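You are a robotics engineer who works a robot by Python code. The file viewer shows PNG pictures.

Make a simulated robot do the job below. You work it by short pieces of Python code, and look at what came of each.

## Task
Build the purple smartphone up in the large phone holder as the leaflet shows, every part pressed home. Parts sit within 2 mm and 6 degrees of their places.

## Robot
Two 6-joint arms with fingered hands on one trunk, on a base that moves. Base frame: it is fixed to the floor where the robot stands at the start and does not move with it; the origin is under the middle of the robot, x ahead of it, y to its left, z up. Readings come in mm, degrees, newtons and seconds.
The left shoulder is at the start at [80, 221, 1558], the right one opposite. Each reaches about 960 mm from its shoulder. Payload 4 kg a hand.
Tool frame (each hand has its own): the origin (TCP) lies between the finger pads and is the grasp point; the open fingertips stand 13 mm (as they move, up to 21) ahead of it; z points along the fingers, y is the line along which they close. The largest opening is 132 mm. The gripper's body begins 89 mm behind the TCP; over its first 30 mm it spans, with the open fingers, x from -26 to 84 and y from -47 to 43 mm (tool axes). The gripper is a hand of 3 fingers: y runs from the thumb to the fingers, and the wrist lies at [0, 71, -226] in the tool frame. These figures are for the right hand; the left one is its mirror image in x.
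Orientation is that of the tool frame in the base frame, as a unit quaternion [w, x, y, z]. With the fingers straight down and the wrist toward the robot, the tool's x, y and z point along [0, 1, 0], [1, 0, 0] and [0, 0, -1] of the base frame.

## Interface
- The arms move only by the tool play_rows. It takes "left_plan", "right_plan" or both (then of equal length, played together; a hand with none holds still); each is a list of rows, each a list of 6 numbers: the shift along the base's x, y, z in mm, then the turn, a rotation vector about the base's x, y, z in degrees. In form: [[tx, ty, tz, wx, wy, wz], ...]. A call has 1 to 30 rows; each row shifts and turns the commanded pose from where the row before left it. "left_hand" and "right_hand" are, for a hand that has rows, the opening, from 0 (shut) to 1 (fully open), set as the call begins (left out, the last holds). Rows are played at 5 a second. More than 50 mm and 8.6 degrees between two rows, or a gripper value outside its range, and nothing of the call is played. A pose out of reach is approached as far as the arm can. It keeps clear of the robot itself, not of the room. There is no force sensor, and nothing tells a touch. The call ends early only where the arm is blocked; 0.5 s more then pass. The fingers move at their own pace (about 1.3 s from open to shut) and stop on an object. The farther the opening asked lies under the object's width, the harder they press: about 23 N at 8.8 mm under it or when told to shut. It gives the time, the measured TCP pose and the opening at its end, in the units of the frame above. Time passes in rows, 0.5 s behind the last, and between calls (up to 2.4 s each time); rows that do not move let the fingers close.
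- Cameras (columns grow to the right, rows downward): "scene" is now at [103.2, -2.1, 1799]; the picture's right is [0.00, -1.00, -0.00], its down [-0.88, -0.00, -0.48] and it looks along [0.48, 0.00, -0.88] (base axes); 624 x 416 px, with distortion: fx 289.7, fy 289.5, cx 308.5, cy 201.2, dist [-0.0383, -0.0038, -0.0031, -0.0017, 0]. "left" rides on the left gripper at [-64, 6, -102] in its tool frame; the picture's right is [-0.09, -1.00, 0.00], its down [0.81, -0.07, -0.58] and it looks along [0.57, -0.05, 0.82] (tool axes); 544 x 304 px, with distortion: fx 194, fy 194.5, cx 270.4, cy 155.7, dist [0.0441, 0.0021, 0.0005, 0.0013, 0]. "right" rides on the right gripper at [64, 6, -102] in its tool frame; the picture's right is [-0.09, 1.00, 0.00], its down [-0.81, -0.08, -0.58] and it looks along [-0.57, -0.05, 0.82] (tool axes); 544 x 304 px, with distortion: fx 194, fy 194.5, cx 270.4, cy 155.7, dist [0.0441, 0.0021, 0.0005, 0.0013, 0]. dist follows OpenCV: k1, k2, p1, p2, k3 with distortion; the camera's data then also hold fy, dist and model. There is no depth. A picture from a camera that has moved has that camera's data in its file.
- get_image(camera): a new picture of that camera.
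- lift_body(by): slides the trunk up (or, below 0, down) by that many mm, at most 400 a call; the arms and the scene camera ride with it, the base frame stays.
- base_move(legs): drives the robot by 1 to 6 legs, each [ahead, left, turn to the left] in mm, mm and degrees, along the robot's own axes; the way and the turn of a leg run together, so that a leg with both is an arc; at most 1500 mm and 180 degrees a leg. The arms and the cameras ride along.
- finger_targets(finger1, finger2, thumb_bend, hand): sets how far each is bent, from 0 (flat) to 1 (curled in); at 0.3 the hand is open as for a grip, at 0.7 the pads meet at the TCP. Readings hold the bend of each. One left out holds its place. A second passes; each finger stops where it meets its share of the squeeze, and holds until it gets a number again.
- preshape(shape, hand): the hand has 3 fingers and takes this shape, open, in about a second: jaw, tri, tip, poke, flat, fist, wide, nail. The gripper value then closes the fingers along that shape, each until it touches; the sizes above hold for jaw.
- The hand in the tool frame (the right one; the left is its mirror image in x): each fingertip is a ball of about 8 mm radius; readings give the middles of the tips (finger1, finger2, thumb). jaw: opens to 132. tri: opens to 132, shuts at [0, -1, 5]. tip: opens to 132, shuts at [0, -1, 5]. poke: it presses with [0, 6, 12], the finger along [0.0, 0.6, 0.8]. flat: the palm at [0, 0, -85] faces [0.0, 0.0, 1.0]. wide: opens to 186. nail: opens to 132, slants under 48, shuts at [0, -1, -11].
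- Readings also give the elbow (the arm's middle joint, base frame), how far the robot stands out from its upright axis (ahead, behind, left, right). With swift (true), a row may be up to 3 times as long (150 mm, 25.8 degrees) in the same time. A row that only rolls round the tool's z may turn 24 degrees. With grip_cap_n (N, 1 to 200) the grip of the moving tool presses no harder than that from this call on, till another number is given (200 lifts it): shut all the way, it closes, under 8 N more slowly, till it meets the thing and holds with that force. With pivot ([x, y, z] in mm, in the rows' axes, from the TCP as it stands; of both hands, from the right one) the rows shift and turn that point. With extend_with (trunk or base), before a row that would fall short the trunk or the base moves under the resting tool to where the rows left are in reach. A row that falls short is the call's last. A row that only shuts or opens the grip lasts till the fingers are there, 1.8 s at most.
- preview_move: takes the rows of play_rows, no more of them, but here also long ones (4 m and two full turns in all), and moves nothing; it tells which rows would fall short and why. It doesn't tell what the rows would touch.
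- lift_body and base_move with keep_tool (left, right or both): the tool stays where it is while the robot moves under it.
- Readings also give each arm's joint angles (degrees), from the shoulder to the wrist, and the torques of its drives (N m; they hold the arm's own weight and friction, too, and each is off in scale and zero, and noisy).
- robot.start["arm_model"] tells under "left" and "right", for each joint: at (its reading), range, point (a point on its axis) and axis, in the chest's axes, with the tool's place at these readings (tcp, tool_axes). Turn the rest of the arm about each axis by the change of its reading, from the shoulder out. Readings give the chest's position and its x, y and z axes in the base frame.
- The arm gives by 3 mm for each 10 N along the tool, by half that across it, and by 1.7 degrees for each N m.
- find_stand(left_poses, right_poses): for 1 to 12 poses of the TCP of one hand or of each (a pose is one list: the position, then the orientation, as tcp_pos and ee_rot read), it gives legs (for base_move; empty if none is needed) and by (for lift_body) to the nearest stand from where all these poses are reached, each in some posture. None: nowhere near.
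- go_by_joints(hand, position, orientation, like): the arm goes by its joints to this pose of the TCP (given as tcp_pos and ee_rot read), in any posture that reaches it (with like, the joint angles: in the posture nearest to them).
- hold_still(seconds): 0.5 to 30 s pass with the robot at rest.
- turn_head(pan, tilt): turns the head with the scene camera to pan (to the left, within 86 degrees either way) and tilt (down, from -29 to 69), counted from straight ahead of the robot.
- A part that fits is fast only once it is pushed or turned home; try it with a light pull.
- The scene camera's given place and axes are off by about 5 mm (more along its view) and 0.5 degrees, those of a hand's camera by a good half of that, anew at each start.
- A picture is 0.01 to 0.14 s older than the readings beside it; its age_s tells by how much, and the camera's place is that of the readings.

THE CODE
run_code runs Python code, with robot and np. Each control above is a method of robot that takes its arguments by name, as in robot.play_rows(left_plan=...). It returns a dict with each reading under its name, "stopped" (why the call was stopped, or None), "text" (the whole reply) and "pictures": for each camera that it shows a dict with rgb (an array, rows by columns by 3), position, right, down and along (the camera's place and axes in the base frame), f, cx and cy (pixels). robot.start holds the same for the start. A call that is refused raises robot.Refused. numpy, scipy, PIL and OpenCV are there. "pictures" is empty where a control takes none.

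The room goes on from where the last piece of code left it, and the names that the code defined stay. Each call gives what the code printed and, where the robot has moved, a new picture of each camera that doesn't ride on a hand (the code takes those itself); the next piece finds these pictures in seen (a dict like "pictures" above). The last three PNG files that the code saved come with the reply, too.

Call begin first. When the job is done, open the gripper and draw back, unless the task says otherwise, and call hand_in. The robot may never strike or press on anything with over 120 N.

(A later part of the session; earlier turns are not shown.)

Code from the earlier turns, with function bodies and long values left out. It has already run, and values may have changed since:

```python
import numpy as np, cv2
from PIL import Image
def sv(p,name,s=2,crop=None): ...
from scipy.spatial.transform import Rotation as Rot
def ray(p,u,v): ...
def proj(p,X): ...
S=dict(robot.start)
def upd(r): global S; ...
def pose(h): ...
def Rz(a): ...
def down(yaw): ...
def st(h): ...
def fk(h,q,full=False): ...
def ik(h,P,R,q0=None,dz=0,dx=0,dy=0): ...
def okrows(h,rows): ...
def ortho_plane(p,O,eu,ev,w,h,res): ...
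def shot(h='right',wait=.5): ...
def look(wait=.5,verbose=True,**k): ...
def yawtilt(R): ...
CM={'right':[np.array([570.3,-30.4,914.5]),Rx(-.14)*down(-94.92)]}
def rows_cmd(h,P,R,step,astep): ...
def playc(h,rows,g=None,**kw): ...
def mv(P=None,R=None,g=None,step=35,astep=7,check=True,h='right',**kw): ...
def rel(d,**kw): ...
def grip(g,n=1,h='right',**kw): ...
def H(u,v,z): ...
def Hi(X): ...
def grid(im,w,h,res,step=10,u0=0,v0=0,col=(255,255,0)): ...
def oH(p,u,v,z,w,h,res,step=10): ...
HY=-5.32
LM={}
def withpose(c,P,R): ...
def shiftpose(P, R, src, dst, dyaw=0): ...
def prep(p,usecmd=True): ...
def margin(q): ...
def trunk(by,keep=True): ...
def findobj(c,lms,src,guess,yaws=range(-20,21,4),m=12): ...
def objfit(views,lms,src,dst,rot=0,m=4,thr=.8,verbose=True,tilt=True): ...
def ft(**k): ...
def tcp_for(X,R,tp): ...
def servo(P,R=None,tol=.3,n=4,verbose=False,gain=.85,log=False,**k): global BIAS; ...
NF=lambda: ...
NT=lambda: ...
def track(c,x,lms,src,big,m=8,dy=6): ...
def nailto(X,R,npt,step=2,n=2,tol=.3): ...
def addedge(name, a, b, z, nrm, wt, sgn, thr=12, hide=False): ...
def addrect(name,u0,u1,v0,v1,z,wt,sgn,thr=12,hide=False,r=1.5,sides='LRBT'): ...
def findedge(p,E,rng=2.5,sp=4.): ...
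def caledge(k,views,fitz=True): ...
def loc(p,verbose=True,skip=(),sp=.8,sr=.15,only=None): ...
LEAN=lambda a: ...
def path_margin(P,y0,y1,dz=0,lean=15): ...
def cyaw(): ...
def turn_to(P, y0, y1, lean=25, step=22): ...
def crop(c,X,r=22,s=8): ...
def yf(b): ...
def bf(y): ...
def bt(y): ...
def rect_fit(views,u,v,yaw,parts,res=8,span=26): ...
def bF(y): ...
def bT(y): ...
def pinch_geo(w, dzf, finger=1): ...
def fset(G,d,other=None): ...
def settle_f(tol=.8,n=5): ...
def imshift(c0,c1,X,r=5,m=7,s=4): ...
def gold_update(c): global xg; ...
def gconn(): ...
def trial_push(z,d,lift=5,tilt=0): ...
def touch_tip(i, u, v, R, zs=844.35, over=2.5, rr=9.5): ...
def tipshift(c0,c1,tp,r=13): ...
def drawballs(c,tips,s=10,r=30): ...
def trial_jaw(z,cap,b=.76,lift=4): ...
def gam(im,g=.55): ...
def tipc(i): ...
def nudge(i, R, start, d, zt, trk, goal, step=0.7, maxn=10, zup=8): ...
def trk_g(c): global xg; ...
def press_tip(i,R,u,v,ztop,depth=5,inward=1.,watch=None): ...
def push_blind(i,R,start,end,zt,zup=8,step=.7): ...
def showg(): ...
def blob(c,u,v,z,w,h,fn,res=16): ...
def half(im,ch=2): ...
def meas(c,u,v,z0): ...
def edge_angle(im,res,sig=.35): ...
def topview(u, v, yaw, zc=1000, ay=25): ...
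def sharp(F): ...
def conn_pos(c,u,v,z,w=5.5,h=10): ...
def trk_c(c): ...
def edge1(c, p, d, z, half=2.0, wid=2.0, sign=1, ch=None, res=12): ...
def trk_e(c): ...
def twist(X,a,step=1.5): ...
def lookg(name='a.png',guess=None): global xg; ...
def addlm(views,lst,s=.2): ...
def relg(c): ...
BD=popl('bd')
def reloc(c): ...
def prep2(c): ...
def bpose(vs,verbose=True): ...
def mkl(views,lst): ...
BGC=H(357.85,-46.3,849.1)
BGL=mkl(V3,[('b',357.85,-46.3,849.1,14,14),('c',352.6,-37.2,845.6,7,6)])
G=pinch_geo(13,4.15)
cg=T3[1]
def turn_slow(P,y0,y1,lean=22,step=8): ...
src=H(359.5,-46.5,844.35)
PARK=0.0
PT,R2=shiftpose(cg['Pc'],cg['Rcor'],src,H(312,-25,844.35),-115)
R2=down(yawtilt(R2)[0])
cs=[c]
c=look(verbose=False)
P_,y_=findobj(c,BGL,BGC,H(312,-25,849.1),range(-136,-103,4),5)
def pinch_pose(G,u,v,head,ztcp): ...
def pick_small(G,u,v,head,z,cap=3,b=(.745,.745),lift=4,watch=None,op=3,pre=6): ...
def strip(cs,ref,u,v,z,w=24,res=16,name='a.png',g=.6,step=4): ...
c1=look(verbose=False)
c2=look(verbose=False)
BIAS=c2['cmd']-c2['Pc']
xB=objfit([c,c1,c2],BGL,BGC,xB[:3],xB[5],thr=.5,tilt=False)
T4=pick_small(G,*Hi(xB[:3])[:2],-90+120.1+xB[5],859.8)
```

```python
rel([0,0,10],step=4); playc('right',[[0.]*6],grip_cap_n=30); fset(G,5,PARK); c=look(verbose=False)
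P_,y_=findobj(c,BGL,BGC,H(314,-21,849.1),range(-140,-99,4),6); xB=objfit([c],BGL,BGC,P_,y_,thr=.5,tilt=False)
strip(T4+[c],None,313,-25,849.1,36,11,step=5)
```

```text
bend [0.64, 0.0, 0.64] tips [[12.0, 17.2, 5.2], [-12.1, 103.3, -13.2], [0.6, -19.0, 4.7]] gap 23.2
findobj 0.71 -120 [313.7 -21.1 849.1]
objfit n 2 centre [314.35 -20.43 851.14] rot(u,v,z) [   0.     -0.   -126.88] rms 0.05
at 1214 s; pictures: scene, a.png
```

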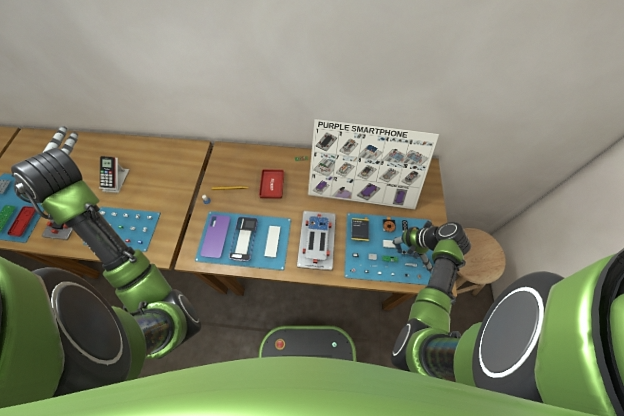

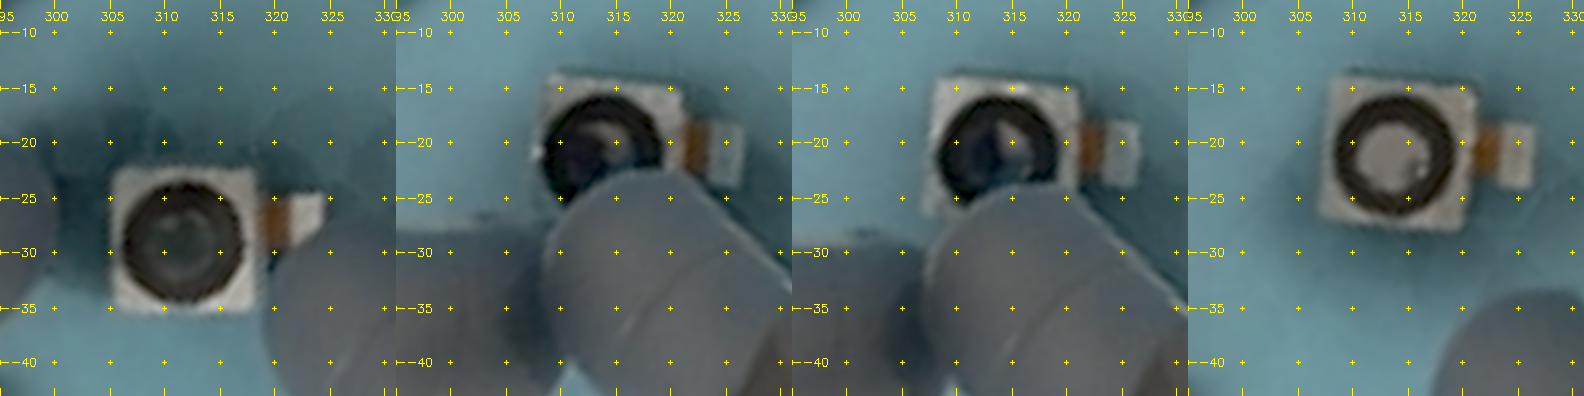

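```python
mv(H(300,-20,930),HY-120); upd(robot.preshape(shape='wide',hand='right')); playc('right',[[0.]*6],1.0,grip_cap_n=200)
mv(H(250,-20,1000),LEAN(30)*down(HY-60))
Rr=Rot.from_rotvec([0,np.radians(-60),0])*down(0); print(Rr.as_matrix().round(2))
Pr=np.array([600,-90,1150.]); mv(Pr,Rr); st('right')
Ml=np.array([[0,0,-1],[0,-1,0],[-1,0,0.]]); Rl=Rr*Rot.from_matrix(Ml); Pl=Pr+Rr.apply([35,6,-45]); print(Pl,Rl.as_matrix().round(2))
LEFT0=(np.array(S['left_tcp_pos']),np.array(S['left_ee_rot']),S['left_joint angles'])
qq=Rl.as_quat(); 
try: r=upd(robot.go_by_joints(hand='left',position=[float(x) for x in Pl+[0,150,0]],orientation=[float(qq[3]),*map(float,qq[:3])])); st('left')
except robot.Refused as e: print(e)
print('left' in CM, CM.get('left'))
```

```text
[[ 0.    0.5   0.87]
 [ 1.    0.    0.  ]
 [ 0.    0.87 -0.5 ]]
right t 1221.4 [ 598.4  -90.8 1149.1] rv [ -2.7 -59.7   0.8] gap 186.1 J [-32.7, -16.3, 0.0, 131.2, -13.0, -99.2, 29.1] chestz 1585.8
[ 564.02885683  -55.         1177.69615242] [[-0.87 -0.5   0.  ]
 [ 0.    0.   -1.  ]
 [ 0.5  -0.87  0.  ]]
it found no way there; nothing moved
False None
at 1221 s; pictures: scene
```

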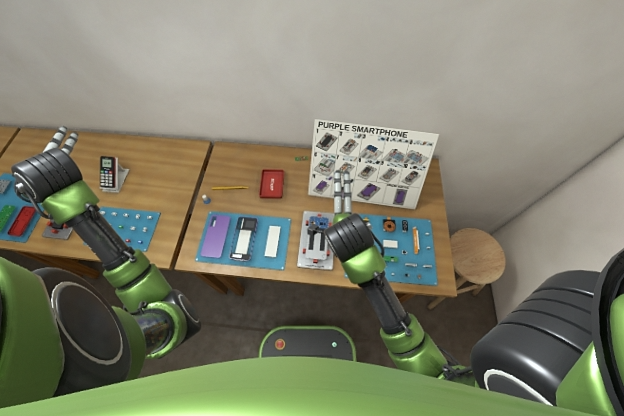

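```python
print(robot.start['arm_model']['left']['range'],S['left_joint angles'])
res_=[]
ql0=np.array(S['left_joint angles'],float)
for az in (0,30,50):
  for lean in (20,45,70,90):
    for yaw in (-40,0,40):
        R_=Rz(az)*Rot.from_rotvec([0,np.radians(-lean),0])*down(yaw); P_=np.array([620,0,1250.])
        q,e=ik('right',P_,R_,np.array(S['right_joint angles'],float)); mr=margin(q) if e<1 else -99
        Rl_=R_*Rot.from_matrix(Ml); best=(-99,None)
        for sd in (ql0,[0,0,0,110,60,-60,0],[0,0,0,110,-60,-60,0],[0,0,0,110,90,-60,-90],[0,0,0,110,-90,-60,90]):
            q,e=ik('left',P_+R_.apply([35,6,-45]),Rl_,np.array(sd,float)); ml=margin(q) if e<1 else -99
            if ml>best[0]: best=(ml,q.round(0).tolist())
        res_.append((round(min(mr,best[0])),az,lean,yaw,round(mr),best[1]))
for r in sorted(res_,key=lambda r:-r[0])[:6]: print(r)
```

```text
[[-107.0, 107.0], [-66.0, 124.0], [0.0, 0.0], [2.0, 147.0], [-164.0, 164.0], [-115.0, 115.0], [-172.0, 172.0]] [37.8, 8.0, 0.0, 128.1, -30.5, -90.1, -59.9]
(58, 30, 90, 0, 78, [-5.0, -22.0, 0.0, 112.0, -44.0, 64.0, -114.0])
(50, 30, 90, -40, 76, [-9.0, -15.0, 0.0, 138.0, -114.0, 58.0, -50.0])
(34, 0, 70, -40, 50, [2.0, 9.0, 0.0, 114.0, -89.0, 92.0, -37.0])
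(34, 0, 90, -40, 94, [3.0, 2.0, 0.0, 121.0, 91.0, -92.0, 123.0])
(33, 0, 90, 0, 52, [6.0, -3.0, 0.0, 95.0, 130.0, -93.0, 96.0])
(33, 30, 70, -40, 33, [-3.0, -9.0, 0.0, 134.0, -111.0, 64.0, -30.0])
at 1221 s; pictures: none, as the robot has not moved
```

```python
Rr=Rot.from_rotvec([0,np.radians(-90),0])*down(-40); Pr=np.array([620,0,1250.]); Rl=Rr*Rot.from_matrix(Ml); Pl=Pr+Rr.apply([35,6,-45])
mv(Pr+[0,-60,0],Rr); st('right')
Ppre=Pl-Rl.apply([0,0,120]); q1,e=ik('left',Ppre,Rl,np.array([3,2,0,121,91,-92,123.])); print(q1.round(0),e,Ppre)
CM['left']=list(pose('left'))
def jpath(h,q1,n=24):
    q0=np.array(S[h+'_joint angles'],float); p0,r0=fk(h,q0); W=[]
    for t in np.linspace(0,1,n+1)[1:]:
        p,r=fk(h,q0+(q1-q0)*t); W.append((np.array(p),Rot.from_matrix(r)))
    return W
WL=jpath('left',q1); print(np.array([w[0] for w in WL])[::3].round(0))
```

```text
right t 1223.5 [ 618.   -59.7 1249.1] rv [ 28.6 -85.5 -30.9] gap 186.1 J [-35.3, -25.2, 0.0, 134.9, -9.4, -51.8, 56.8] chestz 1585.8
[  17.   11.    0.  125.  102. -102.  137.] 3.3446023897359566e-13 [ 575.          114.88016303 1354.22834616]
[[ 645.  582. 1321.]
 [ 692.  539. 1338.]
 [ 722.  495. 1344.]
 [ 741.  444. 1338.]
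 [ 747.  379. 1323.]
 [ 734.  299. 1311.]
 [ 695.  215. 1312.]
 [ 630.  145. 1332.]]
at 1224 s; pictures: scene
```

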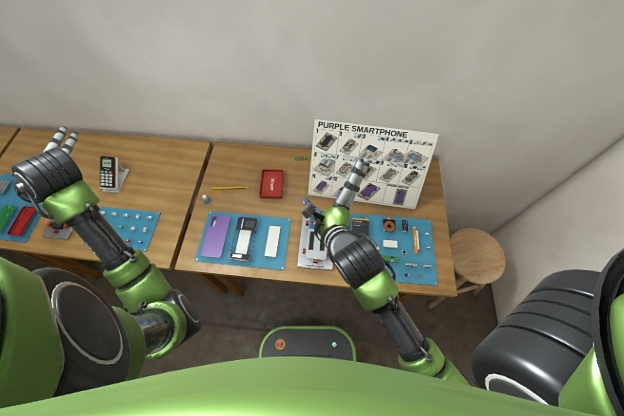

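```python
def follow(h,W):
    rows=[]; p,r=CM[h][0].copy(),CM[h][1]
    for P_,R_ in W:
        d=P_-p; w=np.degrees((R_*r.inv()).as_rotvec()); n=int(max(1,np.ceil(np.linalg.norm(d)/45),np.ceil(np.linalg.norm(w)/8)))
        rows+=[[float(x) for x in np.r_[d/n,w/n]]]*n; p,r=P_,R_
    playc(h,rows)
grip(14/132,1,h='left'); follow('left',WL[:-1]+[(Ppre,Rl)]); st('left')
mv(Pr,Rr); mv(Pl-Rl.apply([0,0,40]),Rl,h='left',step=20); p=shot('right',.5); sv(p,'a.png',2)
print(okrows('left',rows_cmd('left',Pl,Rl,20,8)))
```

```text
left t 1237.9 [ 577.9  115.7 1355. ] rv [-39.1  39.1  83.8] gap 13.7 J [17.6, 11.1, 0.0, 125.4, 102.9, -102.0, 137.8] chestz 1586.1
(True, 'every row is in reach\nleft fingertips at the last pose, as now bent (base frame): [[588.0, 29.0, 1263.0], [564.0, 29.0, 1263.0], [576.0, 10.0, 1287.0]]')
at 1241 s; pictures: scene, a.png
```

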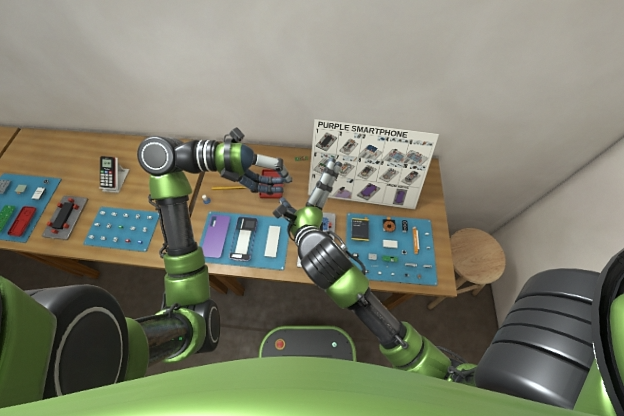

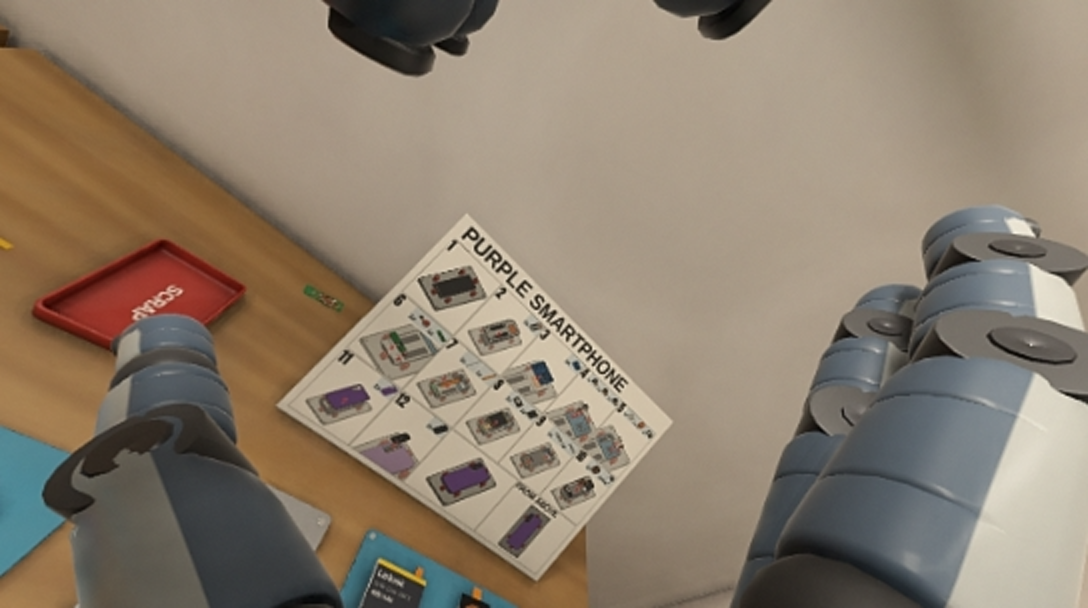

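```python
mv(Pl-Rl.apply([0,0,18]),Rl,h='left',step=10)
def lprof(p,xl,w=60,h=36,res=12):
    Pl_,Rl_=pose('left'); Pl_=CM['left'][0]*.5+Pl_*.5; Rl_=CM['left'][1]
    q=prep(p,False); o=Pl_+Rl_.apply([xl,-w/2,-16]); im=ortho_plane(q,o,Rl_.apply([0,1,0]),Rl_.apply([0,0,1]),w,h,res); im=gam(im,.5).copy()
    for y in range(-30,31,5):
        for z in range(-15,20,5): cv2.circle(im,(int((y+w/2)*res),int((z+16)*res)),1,(255,255,0),-1)
    for T,rr in zip(S['left_fingertips'],(8,8,9)):
        if abs(T[0]-xl)<4: cv2.circle(im,(int((T[1]+w/2)*res),int((T[2]+16)*res)),rr*res,(255,0,0),1)
    return im
PR={}; rows_=[]
def snap(nm):
    upd(robot.hold_still(seconds=1)); p=shot('right',0); PR[nm]=(p,S['left_fingertips']); print(nm,S['left_fingertips']); rows_.append(np.hstack([lprof(p,12),lprof(p,0)]))
snap('jaw14')
upd(robot.finger_targets(hand='left',finger1=.72,finger2=.72,thumb_bend=.6)); snap('f72')
upd(robot.preshape(shape='nail',hand='left')); grip(14/132,3,h='left'); snap('nail14')
Image.fromarray(np.vstack(rows_)).save('a.png'); sv(gam(PR['jaw14'][0]['rgb'],.6),'b.png',2)
```

```text
jaw14 [[-12.1, 14.8, 4.2], [11.7, 14.7, 5.2], [-0.8, -15.3, 4.0]]
f72 [[-12.6, 5.3, 3.6], [12.3, 5.0, 2.8], [0.3, -26.5, 3.9]]
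nail14 [[-11.8, 15.1, -10.7], [12.1, 15.3, -11.4], [0.0, -16.0, -12.3]]
at 1249 s; pictures: scene, a.png, b.png
```

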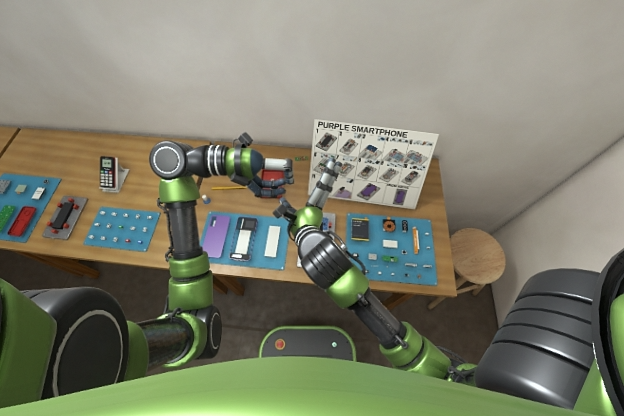

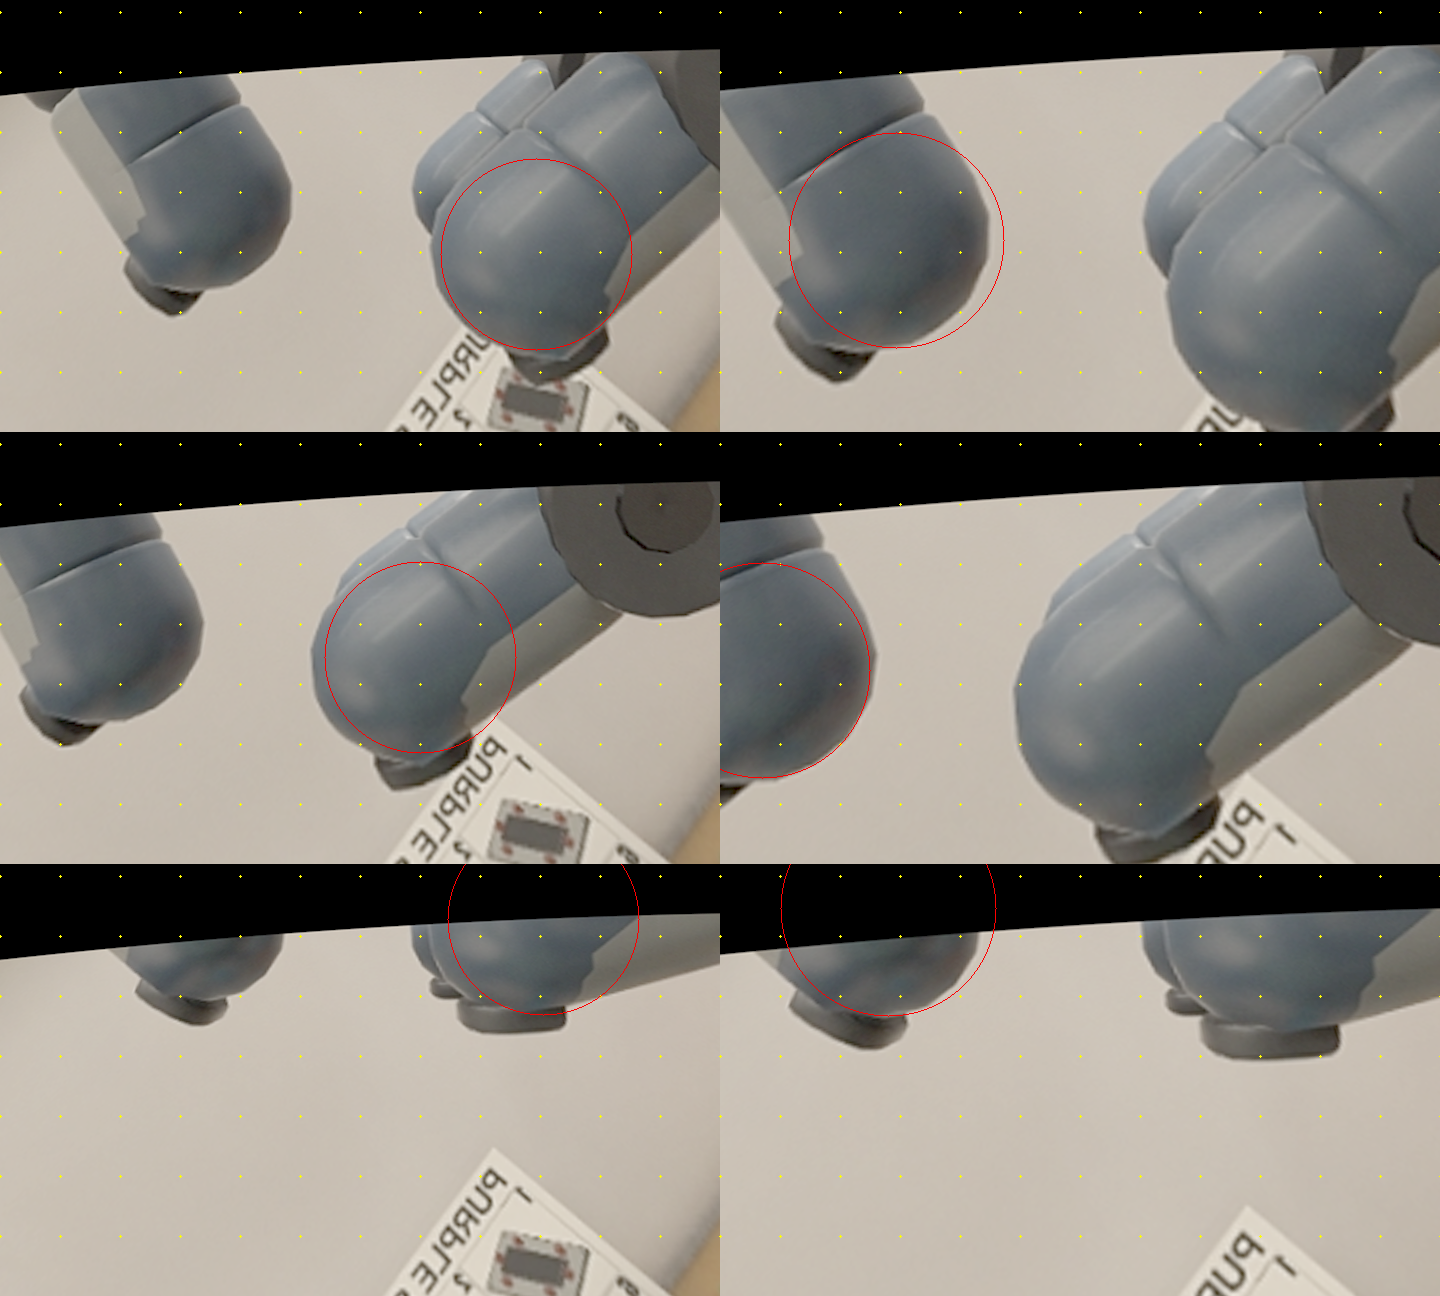

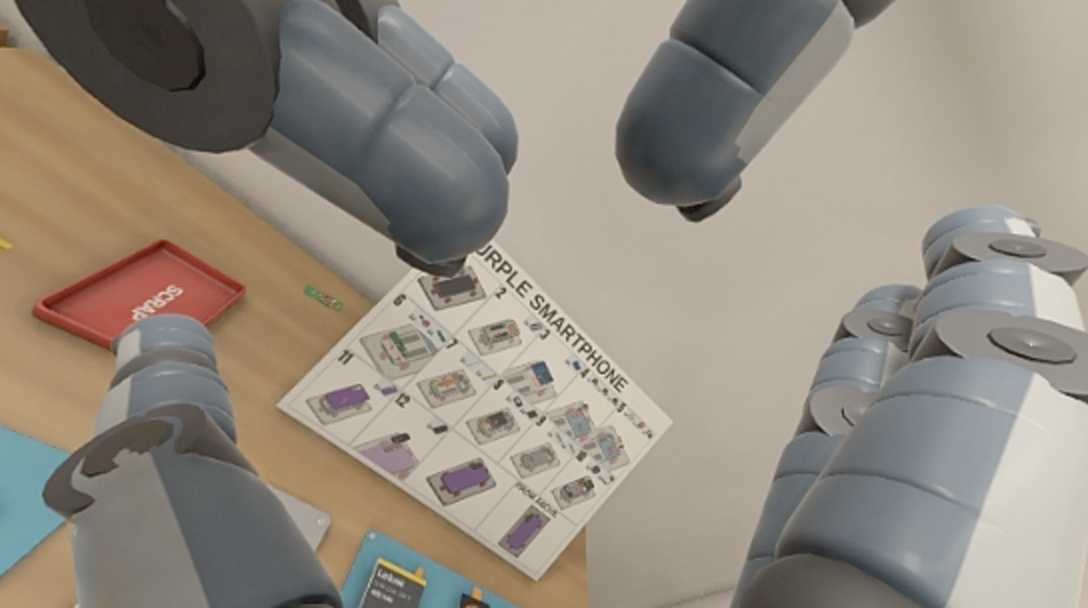

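```python
mv(Pl-Rl.apply([0,0,8]),Rl,h='left',step=10); rows_=[]; snap('nail14b'); grip(0,3,h='left'); snap('nail0')
Pl2=Pr+Rr.apply([50,6,-5]); mv(Pl2,Rl,h='left',step=15); upd(robot.preshape(shape='poke',hand='left')); upd(robot.hold_still(seconds=1)); p=shot('right',0); print('poke',S['left_fingertips']); sv(gam(p['rgb'],.6),'b.png',2)
upd(robot.preshape(shape='nail',hand='left')); grip(14/132,3,h='left')
Rl2=Rl*Rot.from_rotvec([0,0,np.radians(-90)]); print(okrows('left',rows_cmd('left',Pl2,Rl2,20,8))[0])
mv(Pr+Rr.apply([38,6,-15]),Rl2,h='left',step=15); st('left'); upd(robot.hold_still(seconds=1)); p=shot('right',0); sv(gam(p['rgb'],.6),'c.png',3,(130,0,420,200))
Image.fromarray(np.vstack(rows_)).save('a.png')
```

```text
nail14b [[-11.8, 15.1, -10.7], [12.1, 15.3, -11.4], [0.0, -16.0, -12.3]]
nail0 [[-11.8, 2.7, -11.1], [11.8, 3.3, -11.4], [-0.1, -3.9, -13.0]]
poke [[-12.4, 14.4, -22.0], [12.2, 13.8, -21.9], [-0.2, 26.0, -14.2]]
False
Traceback (most recent call last):
  File "code165", line 6, in <module>
    mv(Pr+Rr.apply([38,6,-15]),Rl2,h='left',step=15); st('left'); upd(robot.hold_still(seconds=1)); p=shot('right',0); sv(gam(p['rgb'],.6),'c.png',3,(130,0,420,200))
    ~~^^^^^^^^^^^^^^^^^^^^^^^^^^^^^^^^^^^^^^^^^^^^^^
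  File "code28", line 28, in mv
    if not ok: raise Short(t)
               ^^^^^^^^^^^^^^
Short: left hand would fall short: row 8, 9, 10, 11, 12 (row 8: joint 6 at its end (1 is at the shoulder); short by 2.0 mm and 8.0 degrees; another posture of the arm reaches the last pose; with extend_with the robot looks for a place from which the rows are in reach)
left fingertips at the last pose, as now bent (base frame): [[591.0, 41.0, 1277.0], [591.0, 26.0, 1296.0], [622.0, 34.0, 1288.0]]
at 1261 s; pictures: scene, b.png
```

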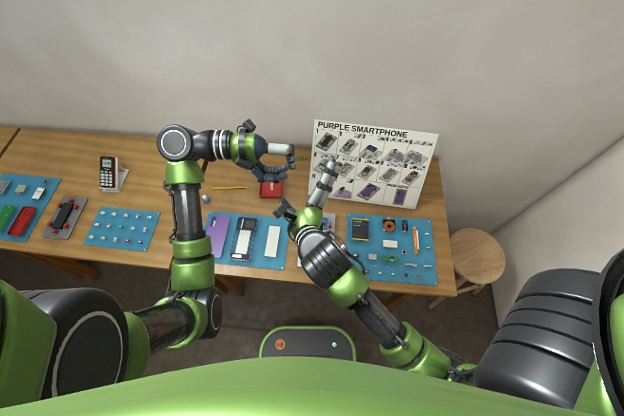

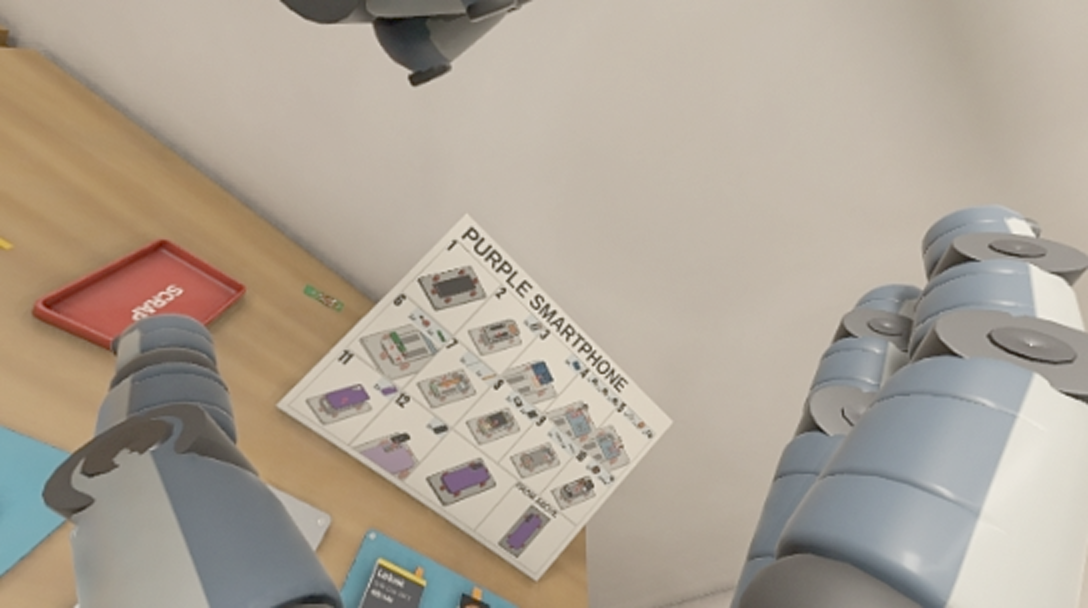

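```python
Image.fromarray(np.vstack(rows_)).save('a.png')
done=False
for a,rz in ((45,0),(35,20),(30,45),(20,70),(0,90),(0,70)):
    R3=Rl*Rot.from_rotvec([0,np.radians(a),0])*Rot.from_rotvec([0,0,np.radians(rz)]); P3=Pr+Rr.apply([36,6,-40])
    ok=okrows('left',rows_cmd('left',P3,R3,20,8))[0]; print(a,rz,ok)
    if ok: mv(P3,R3,h='left',step=15); done=True; break
if done: upd(robot.hold_still(seconds=1)); p=shot('right',0); sv(gam(p['rgb'],.5),'c.png',3,(100,0,450,220)); st('left')
```

```text
45 0 True
left t 1264.4 [ 581.3   24.1 1276.8] rv [-4.1 66.6 60.8] gap 14.2 J [-3.2, 23.1, 0.0, 85.3, 108.9, -114.9, 142.1] chestz 1584.3
at 1264 s; pictures: scene, a.png, c.png
```

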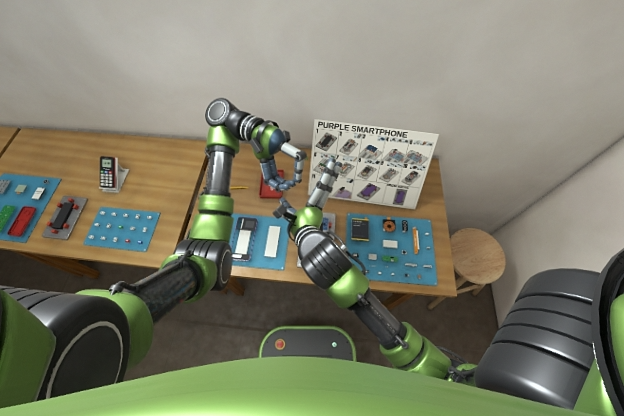

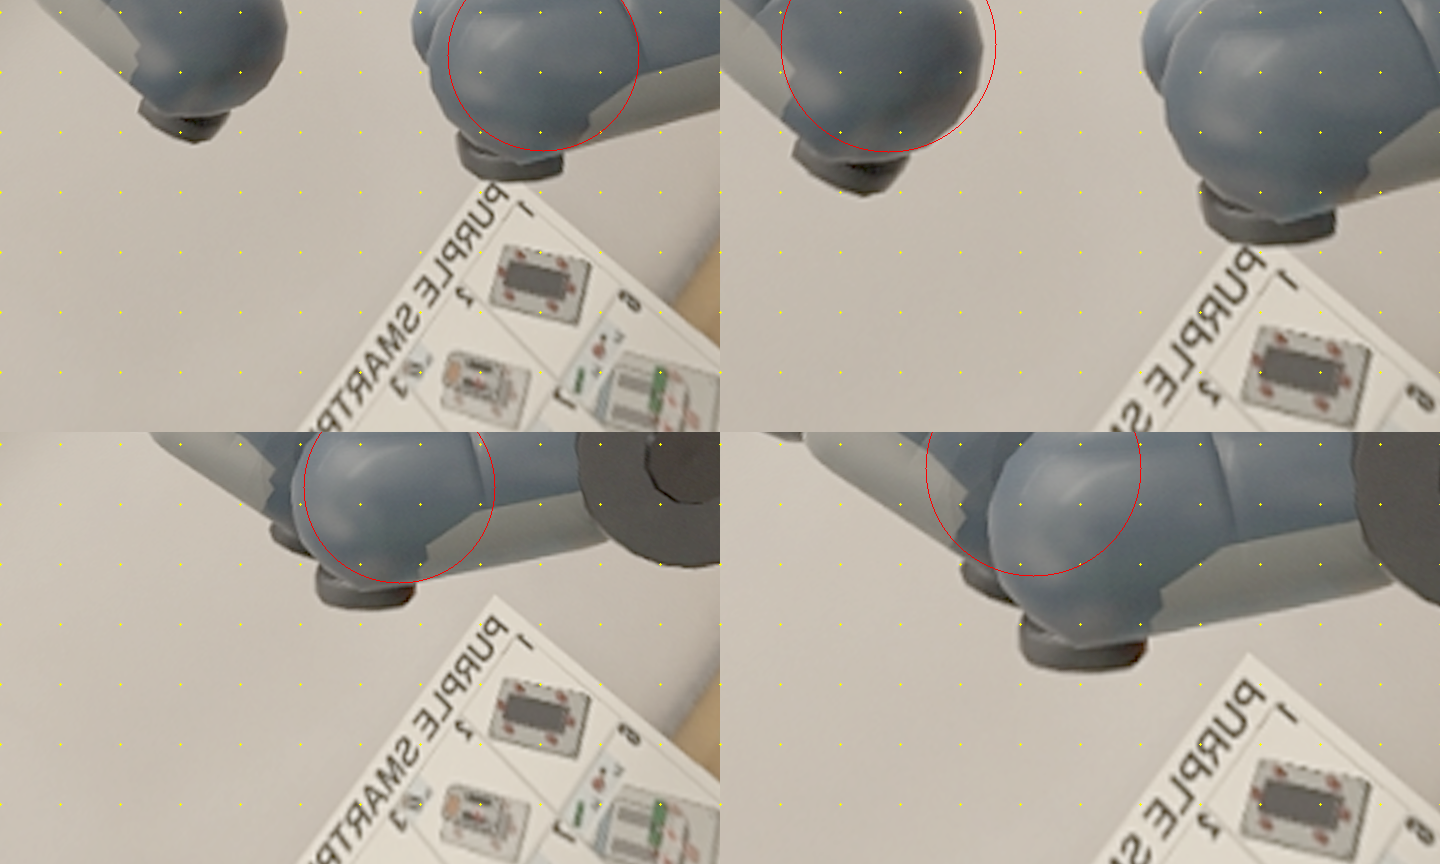

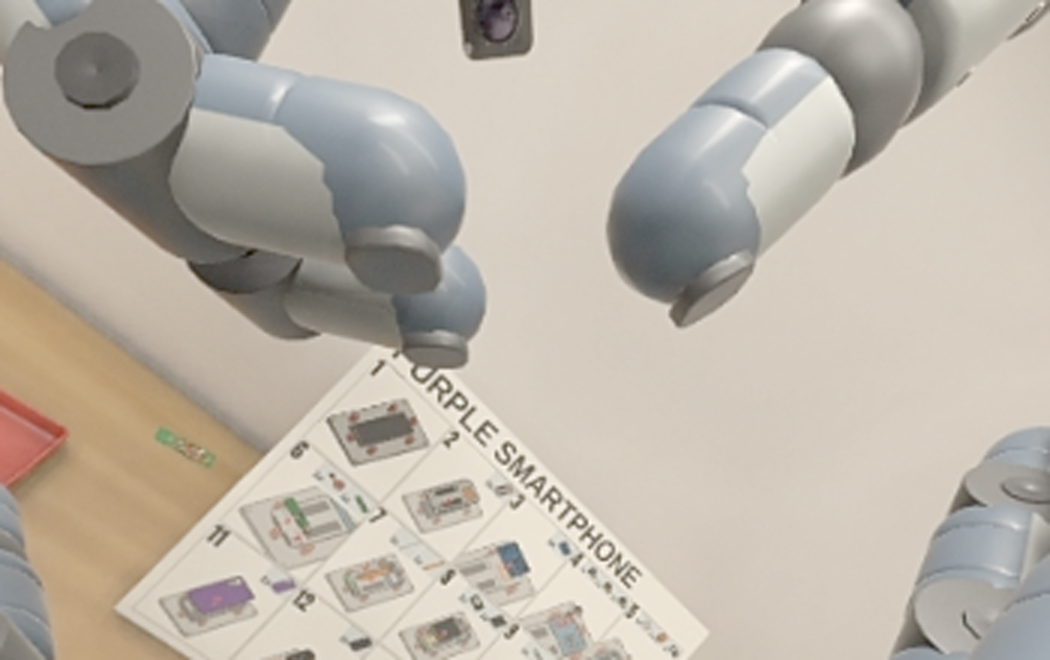

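```python
mv(P3-R3.apply([0,0,60]),R3,h='left',step=20); mv(Pr+[0,-80,0],Rr); mv(Ppre,Rl,h='left'); upd(robot.preshape(shape='jaw',hand='left'))
follow('left',jpath('left',np.array(LEFT0[2],float))); st('left')
mv(np.array([600,-120,1150.]),Rot.from_rotvec([0,np.radians(-60),0])*down(0)); mv(H(250,-20,960),LEAN(25)*down(HY))
turn_to(H(280,-20,930),0,147); G=pinch_geo(13,4.15); G['dsk']=0
playc('right',[[0.]*6],grip_cap_n=200); fset(G,5,PARK); settle_f()
mv(H(308,-18,880),HY+147); c1=look(verbose=False); BIAS=c1['cmd']-c1['Pc']; print(BIAS)
xB=objfit([c,c1],BGL,BGC,H(313.7,-21.1,849.1),-126,thr=.5,tilt=False)
strip([c1],None,314,-21,849.1,26,24,step=2)
```

```text
Traceback (most recent call last):
  File "code167", line 2, in <module>
    mv(P3-R3.apply([0,0,60]),R3,h='left',step=20); mv(Pr+[0,-80,0],Rr); mv(Ppre,Rl,h='left'); upd(robot.preshape(shape='jaw',hand='left'))
    ~~^^^^^^^^^^^^^^^^^^^^^^^^^^^^^^^^^^^^^^^^^^^
  File "code28", line 28, in mv
    if not ok: raise Short(t)
               ^^^^^^^^^^^^^^
Short: left hand would fall short: row 1, 2 (row 1: joint 5 at its end (1 is at the shoulder); short by 21.0 mm and 0.0 degrees; the last pose is in reach with the trunk moved by -50.0 mm; with extend_with the robot looks for a place from which the rows are in reach)
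left fingertips at the last pose, as now bent (base frame): [[639.0, 65.0, 1293.0], [623.0, 79.0, 1304.0], [632.0, 53.0, 1323.0]]
at 1264 s; pictures: scene
```

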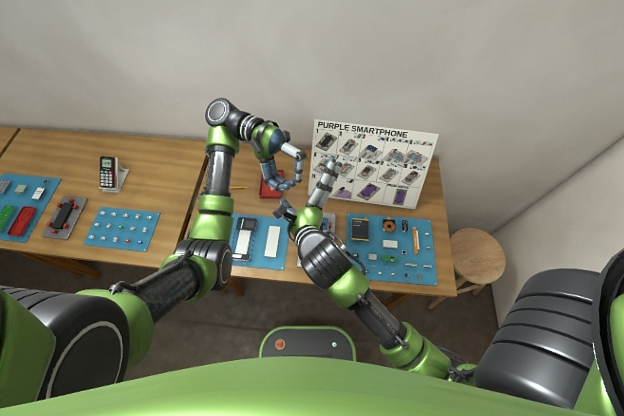

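```python
mv(Pl2,Rl,h='left',step=15); mv(Ppre,Rl,h='left'); mv(Pr+[0,-80,0],Rr); upd(robot.preshape(shape='jaw',hand='left'))
follow('left',jpath('left',np.array(LEFT0[2],float))); st('left')
mv(np.array([600,-120,1150.]),Rot.from_rotvec([0,np.radians(-60),0])*down(0)); mv(H(250,20,980),LEAN(35)*down(HY))
turn_to(H(280,0,930),0,147,lean=28); G=pinch_geo(13,4.15); G['dsk']=0
playc('right',[[0.]*6],grip_cap_n=200); fset(G,5,PARK); settle_f()
mv(H(308,-18,880),HY+147); c1=look(verbose=False); BIAS=c1['cmd']-c1['Pc']; print(BIAS)
xB=objfit([c,c1],BGL,BGC,H(313.7,-21.1,849.1),-126,thr=.5,tilt=False)
strip([c1],None,314,-21,849.1,26,24,step=2)
```

```text
left t 1280.6 [ 626.9  595.4 1314.8] rv [ 48.  -44.9 -26.4] gap 131.9 J [38.2, 8.2, 0.0, 128.3, -30.2, -90.3, -60.3] chestz 1584.9
right t 1287.8 [ 591.4 -314.9  929.2] rv [-36.6  -9.7 140.2] gap 186.1 J [12.8, -21.7, 0.0, 96.7, -50.5, -15.1, -108.5] chestz 1584.3
bend [0.48, 0.0, 0.64] tips [[11.8, 42.9, 11.7], [-11.7, 104.4, -13.5], [0.0, -24.1, 7.0]] gap 53.7
[2.54361678 0.04046435 2.15289935]
objfit n 4 centre [313.85 -21.17 849.  ] rot(u,v,z) [   0.     -0.   -126.55] rms 0.12
at 1293 s; pictures: scene, a.png
```

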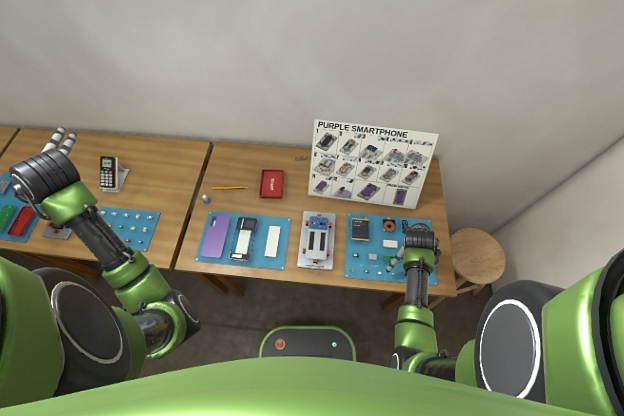

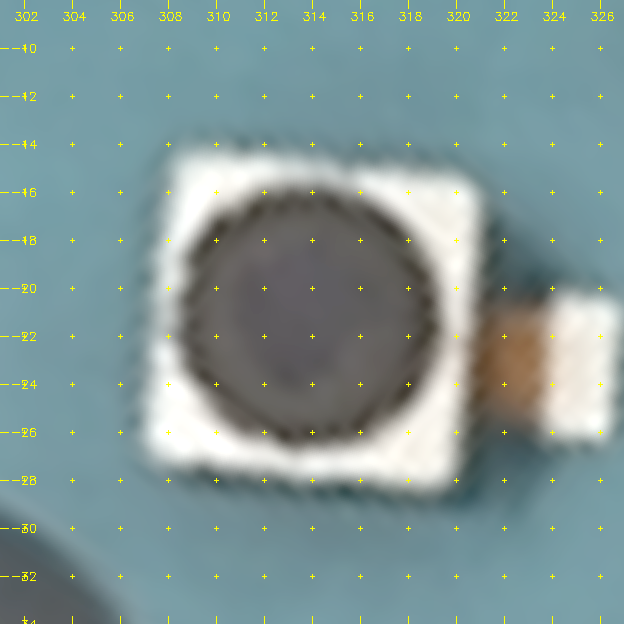

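```python
G['dsk']=-2
T5=pick_small(G,313.85,-21.17,180-5.9,858.4,b=(.73,.73))
upd(robot.hold_still(seconds=2)); T5.append(look(verbose=False))
strip(T5,T5[1],316,-21,849.1,26,15,step=2)
```

```text
bend [0.65, 0.0, 0.65] tips [[11.6, 15.2, 6.3], [-11.3, 104.4, -12.9], [-0.1, -17.2, 3.7]] gap 20.5
servo [308.44, -18.51, 868.81] [150.48, 0.09, -0.29] err [ 0.19  0.   -0.41] n 6 bias [2.5 0.1 2.1]
servo [308.67, -18.8, 860.03] [149.92, 0.11, 0.22] err [ 0.49  0.2  -0.13] n 5 bias [2.4 0.1 1.9]
bend [0.7, 0.0, 0.66] tips [[12.3, 8.8, 2.5], [-12.5, 105.6, -15.3], [-0.1, -16.6, 4.1]] gap 12.2
P [308.42 -18.33 858.4 ] [[308.41, -18.12, 858.69], [308.29, -18.08, 858.78], [307.91, -18.17, 862.03]] [[12.4, 3.2, 1.9], [-12.5, 105.6, -15.3], [-0.1, -16.6, 4.1]] [[12.3, 2.8, 0.9], [-12.5, 105.6, -15.3], [-0.1, -16.6, 4.1]] shift
at 1310 s; pictures: scene, a.png
```

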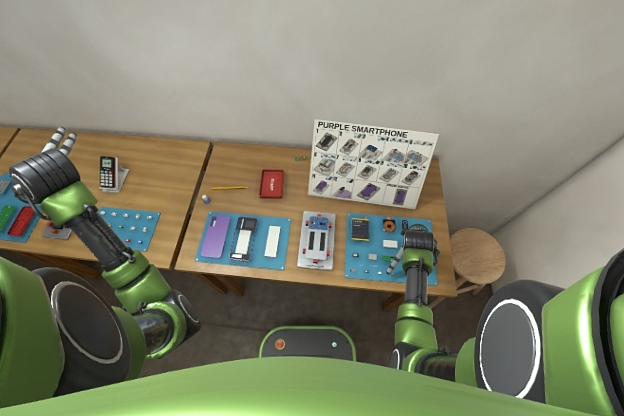

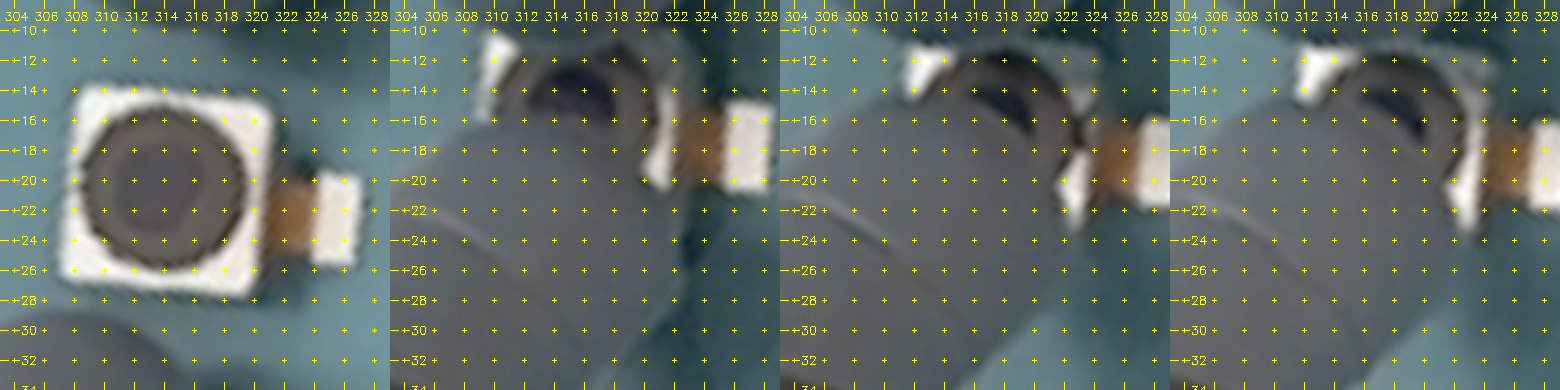

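```python
def relocB(guess,y0):
    global xB
    rel([0,0,8],step=4); playc('right',[[0.]*6],grip_cap_n=30); fset(G,5,PARK); c=look(verbose=False)
    P_,y_=findobj(c,BGL,BGC,guess,np.arange(y0-12,y0+13,3),6); x=objfit([c],BGL,BGC,P_,y_,thr=.5,tilt=False)
    o,d=ray(c,*proj(c,x[:3])[0]); x[:3]=o+d*(guess[2]-o[2])/d[2]; xB=x; print('at',Hi(x[:3]).round(2),x[5]+120.4); return c
c=relocB(H(315.5,-16,849.1),-126)
T5=pick_small(G,*Hi(xB[:3])[:2],180+xB[5]+120.4,859.1,b=(.735,.735))
upd(robot.hold_still(seconds=2)); T5.append(look(verbose=False))
strip(T5,T5[1],318,-16,849.1,26,15,step=2)
```

```text
bend [0.64, 0.0, 0.64] tips [[11.7, 17.1, 5.0], [-11.2, 104.2, -13.2], [-0.4, -19.9, 4.5]] gap 23.1
findobj 0.84 -123 [315.8 -15.6 849.1]
objfit n 2 centre [315.67 -15.46 848.65] rot(u,v,z) [  -0.     -0.   -126.27] rms 0.01
at [315.84 -15.6  849.1 ] -5.86806814516855
bend [0.65, 0.0, 0.65] tips [[12.2, 16.7, 5.0], [-11.2, 104.2, -13.2], [-0.2, -17.9, 4.2]] gap 21.1
servo [310.44, -12.34, 869.05] [150.35, 0.15, -0.57] err [-0.42  0.07  0.05] n 6 bias [2.1 0.  2.1]
servo [309.59, -13.19, 860.09] [150.01, 0.1, 0.26] err [ 0.35 -0.86  0.51] n 5 bias [2.3 0.3 2.4]
bend [0.7, 0.0, 0.69] tips [[11.6, 10.5, 3.3], [-12.4, 105.6, -13.6], [0.2, -10.4, 3.3]] gap 7.6
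P [310.42 -12.76 859.1 ] [[310.39, -12.94, 859.17], [310.45, -12.76, 859.65], [309.91, -12.82, 863.85]] [[11.7, 8.3, 3.1], [-12.4, 105.6, -13.6], [-0.2, -6.8, 2.7]] [[11.7, 8.3, 3.1], [-12.4, 105.6, -13.6], [0.4, -8.3, 2.7]] shift
at 1328 s; pictures: scene, a.png
```

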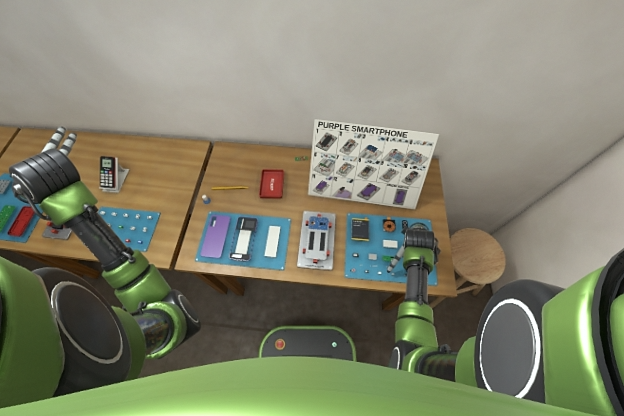

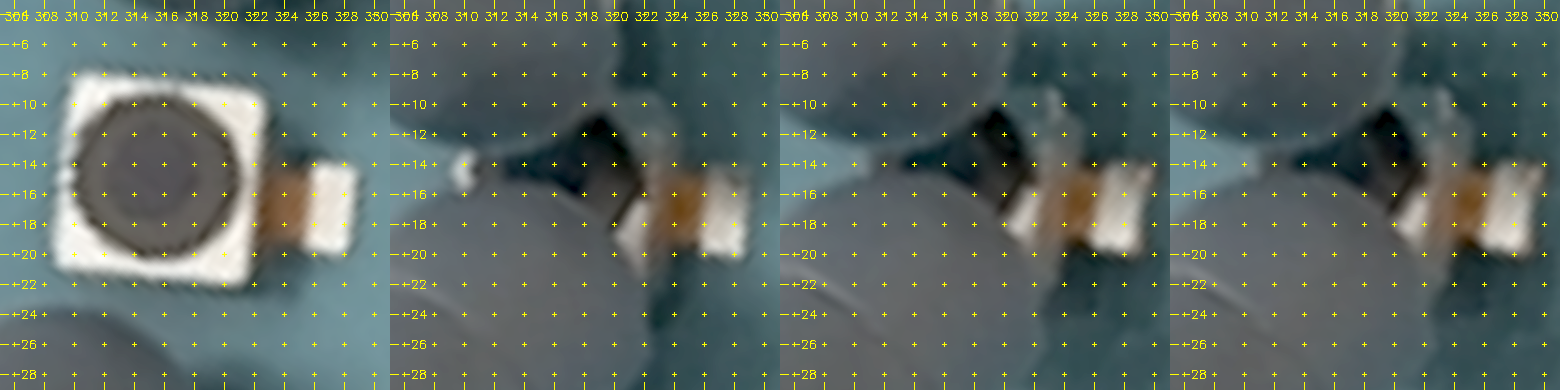

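```python
LM.update(BD); LM.pop('bdBig'); LM.pop('bdDots')
cg=T5[1]; src=H(316.3,-15.4,844.35)
PT,R2=shiftpose(cg['Pc'],cg['Rcor'],src,H(-22.8,66.95,868.05),8); R2=down(yawtilt(R2)[0]); print(Hi(PT),yawtilt(R2)-[HY,0,0])
mv(H(310,-13,900),step=10); mv(PT+[0,0,20],R2,step=15,astep=2); st('right'); c=look(verbose=False); BIAS=c['cmd']-c['Pc']
mv(PT+BIAS+[0,0,10],R2,step=5); c=servo(PT+[0,0,10],R2,n=2)
def asif(c,P,R): return withpose(c,P,R)
def ghost(c,P,R,u,v,z,w,res,rects=(),g=.6,step=2):
    im=grid(gam(oH(withpose(c,P,R),u,v,z,w,w,res,0),g),w,w,res,step,u,v).copy()
    for (a,b,ww,hh) in rects: cv2.rectangle(im,(int((a-ww/2-u+w/2)*res),int((v+w/2-b-hh/2)*res)),(int((a+ww/2-u+w/2)*res),int((v+w/2-b+hh/2)*res)),(255,0,0),1)
    return im
Image.fromarray(np.hstack([ghost(k,PT,R2,-20,67,z,26,20,[(-22.8,66.95,13,13),(-12.3,66.95,3,6)]) for k,z in ((T5[3],872.8),(c,872.8),(c,869.3))])).save('a.png'); print(S['right_fingertips'])
```

```text
[-28.95857064  68.75270316 883.35094457] [159.57075834   0.           0.        ]
right t 1335.2 [688.6 -13.6 899.6] rv [ -0.6  -2.4 156.2] gap 4.0 J [-29.7, 14.5, 0.0, 64.1, -37.0, -56.8, -111.0] chestz 1585.0
servo [-29.06, 69.41, 893.11] [159.36, -0.27, -0.11] err [-0.66 -0.04  0.24] n 13 bias [2.  1.7 3.1]
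[[11.7, 8.3, 3.1], [-12.4, 105.6, -13.6], [0.4, -8.3, 2.7]]
at 1340 s; pictures: scene, a.png
```

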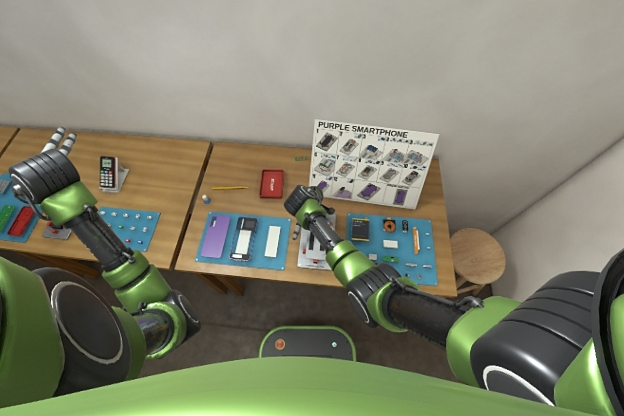

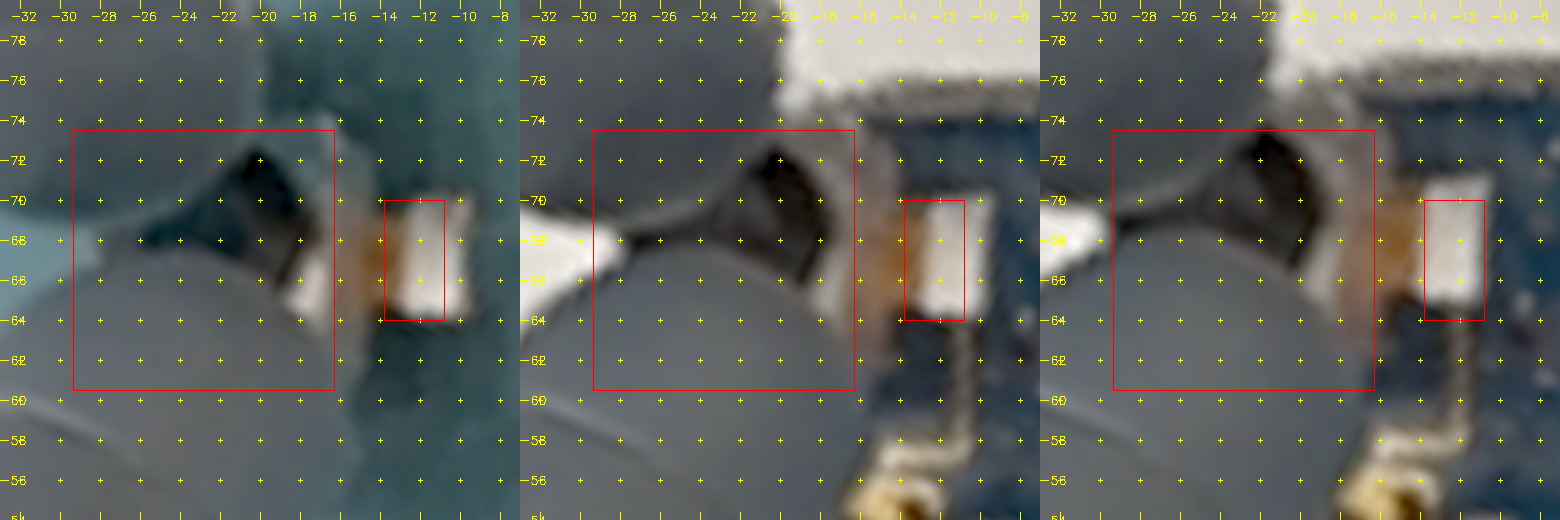

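```python
PT2,R3=shiftpose(PT,R2,H(-22.8,67.85,868.05),H(-22.8,66.95,868.05),1.5)
mv(PT2+BIAS+[0,0,5],R3,step=2,check=False); c=servo(PT2+[0,0,4.5],R3,n=2,tol=.25); mv(PT2+BIAS+[0,0,3],R3,step=1,check=False); ca=look(verbose=False); print(Hi(ca['Pc']).round(2),Hi(PT2).round(2))
playc('right',[[0.]*6],grip_cap_n=30); ft(finger1=.685,thumb_bend=.665); cb=look(verbose=False); rel([0,0,10],step=3); fset(G,5,PARK); cc=look(verbose=False)
P_,y_=findobj(cc,BGL,BGC,H(-22.8,66.95,872.8),range(-135,-104,3),5); xB=objfit([cc],BGL,BGC,P_,y_,thr=.5,tilt=False)
strip([ca,cb,cc],None,-20,64,872.6,32,16,step=4)
```

```text
servo [-29.02, 67.27, 887.86] [161.11, 0.05, -0.21] err [ 0.42 -0.08 -0.01] n 14 bias [2.9 1.8 3. ]
[-29.62  68.13 886.14] [-28.98  67.69 883.35]
bend [0.68, 0.0, 0.66] tips [[12.2, 11.8, 5.3], [-11.7, 103.5, -13.2], [0.5, -15.7, 5.2]] gap 15.1
bend [0.64, 0.0, 0.65] tips [[12.7, 17.9, 5.9], [-11.7, 103.5, -13.2], [-0.3, -19.4, 5.0]] gap 23.6
findobj 0.71 -135 [-20.9  72.1 872.8]
objfit n 2 centre [-20.62  71.93 873.08] rot(u,v,z) [   0.      0.   -114.86] rms 0.02
at 1350 s; pictures: scene, a.png
```

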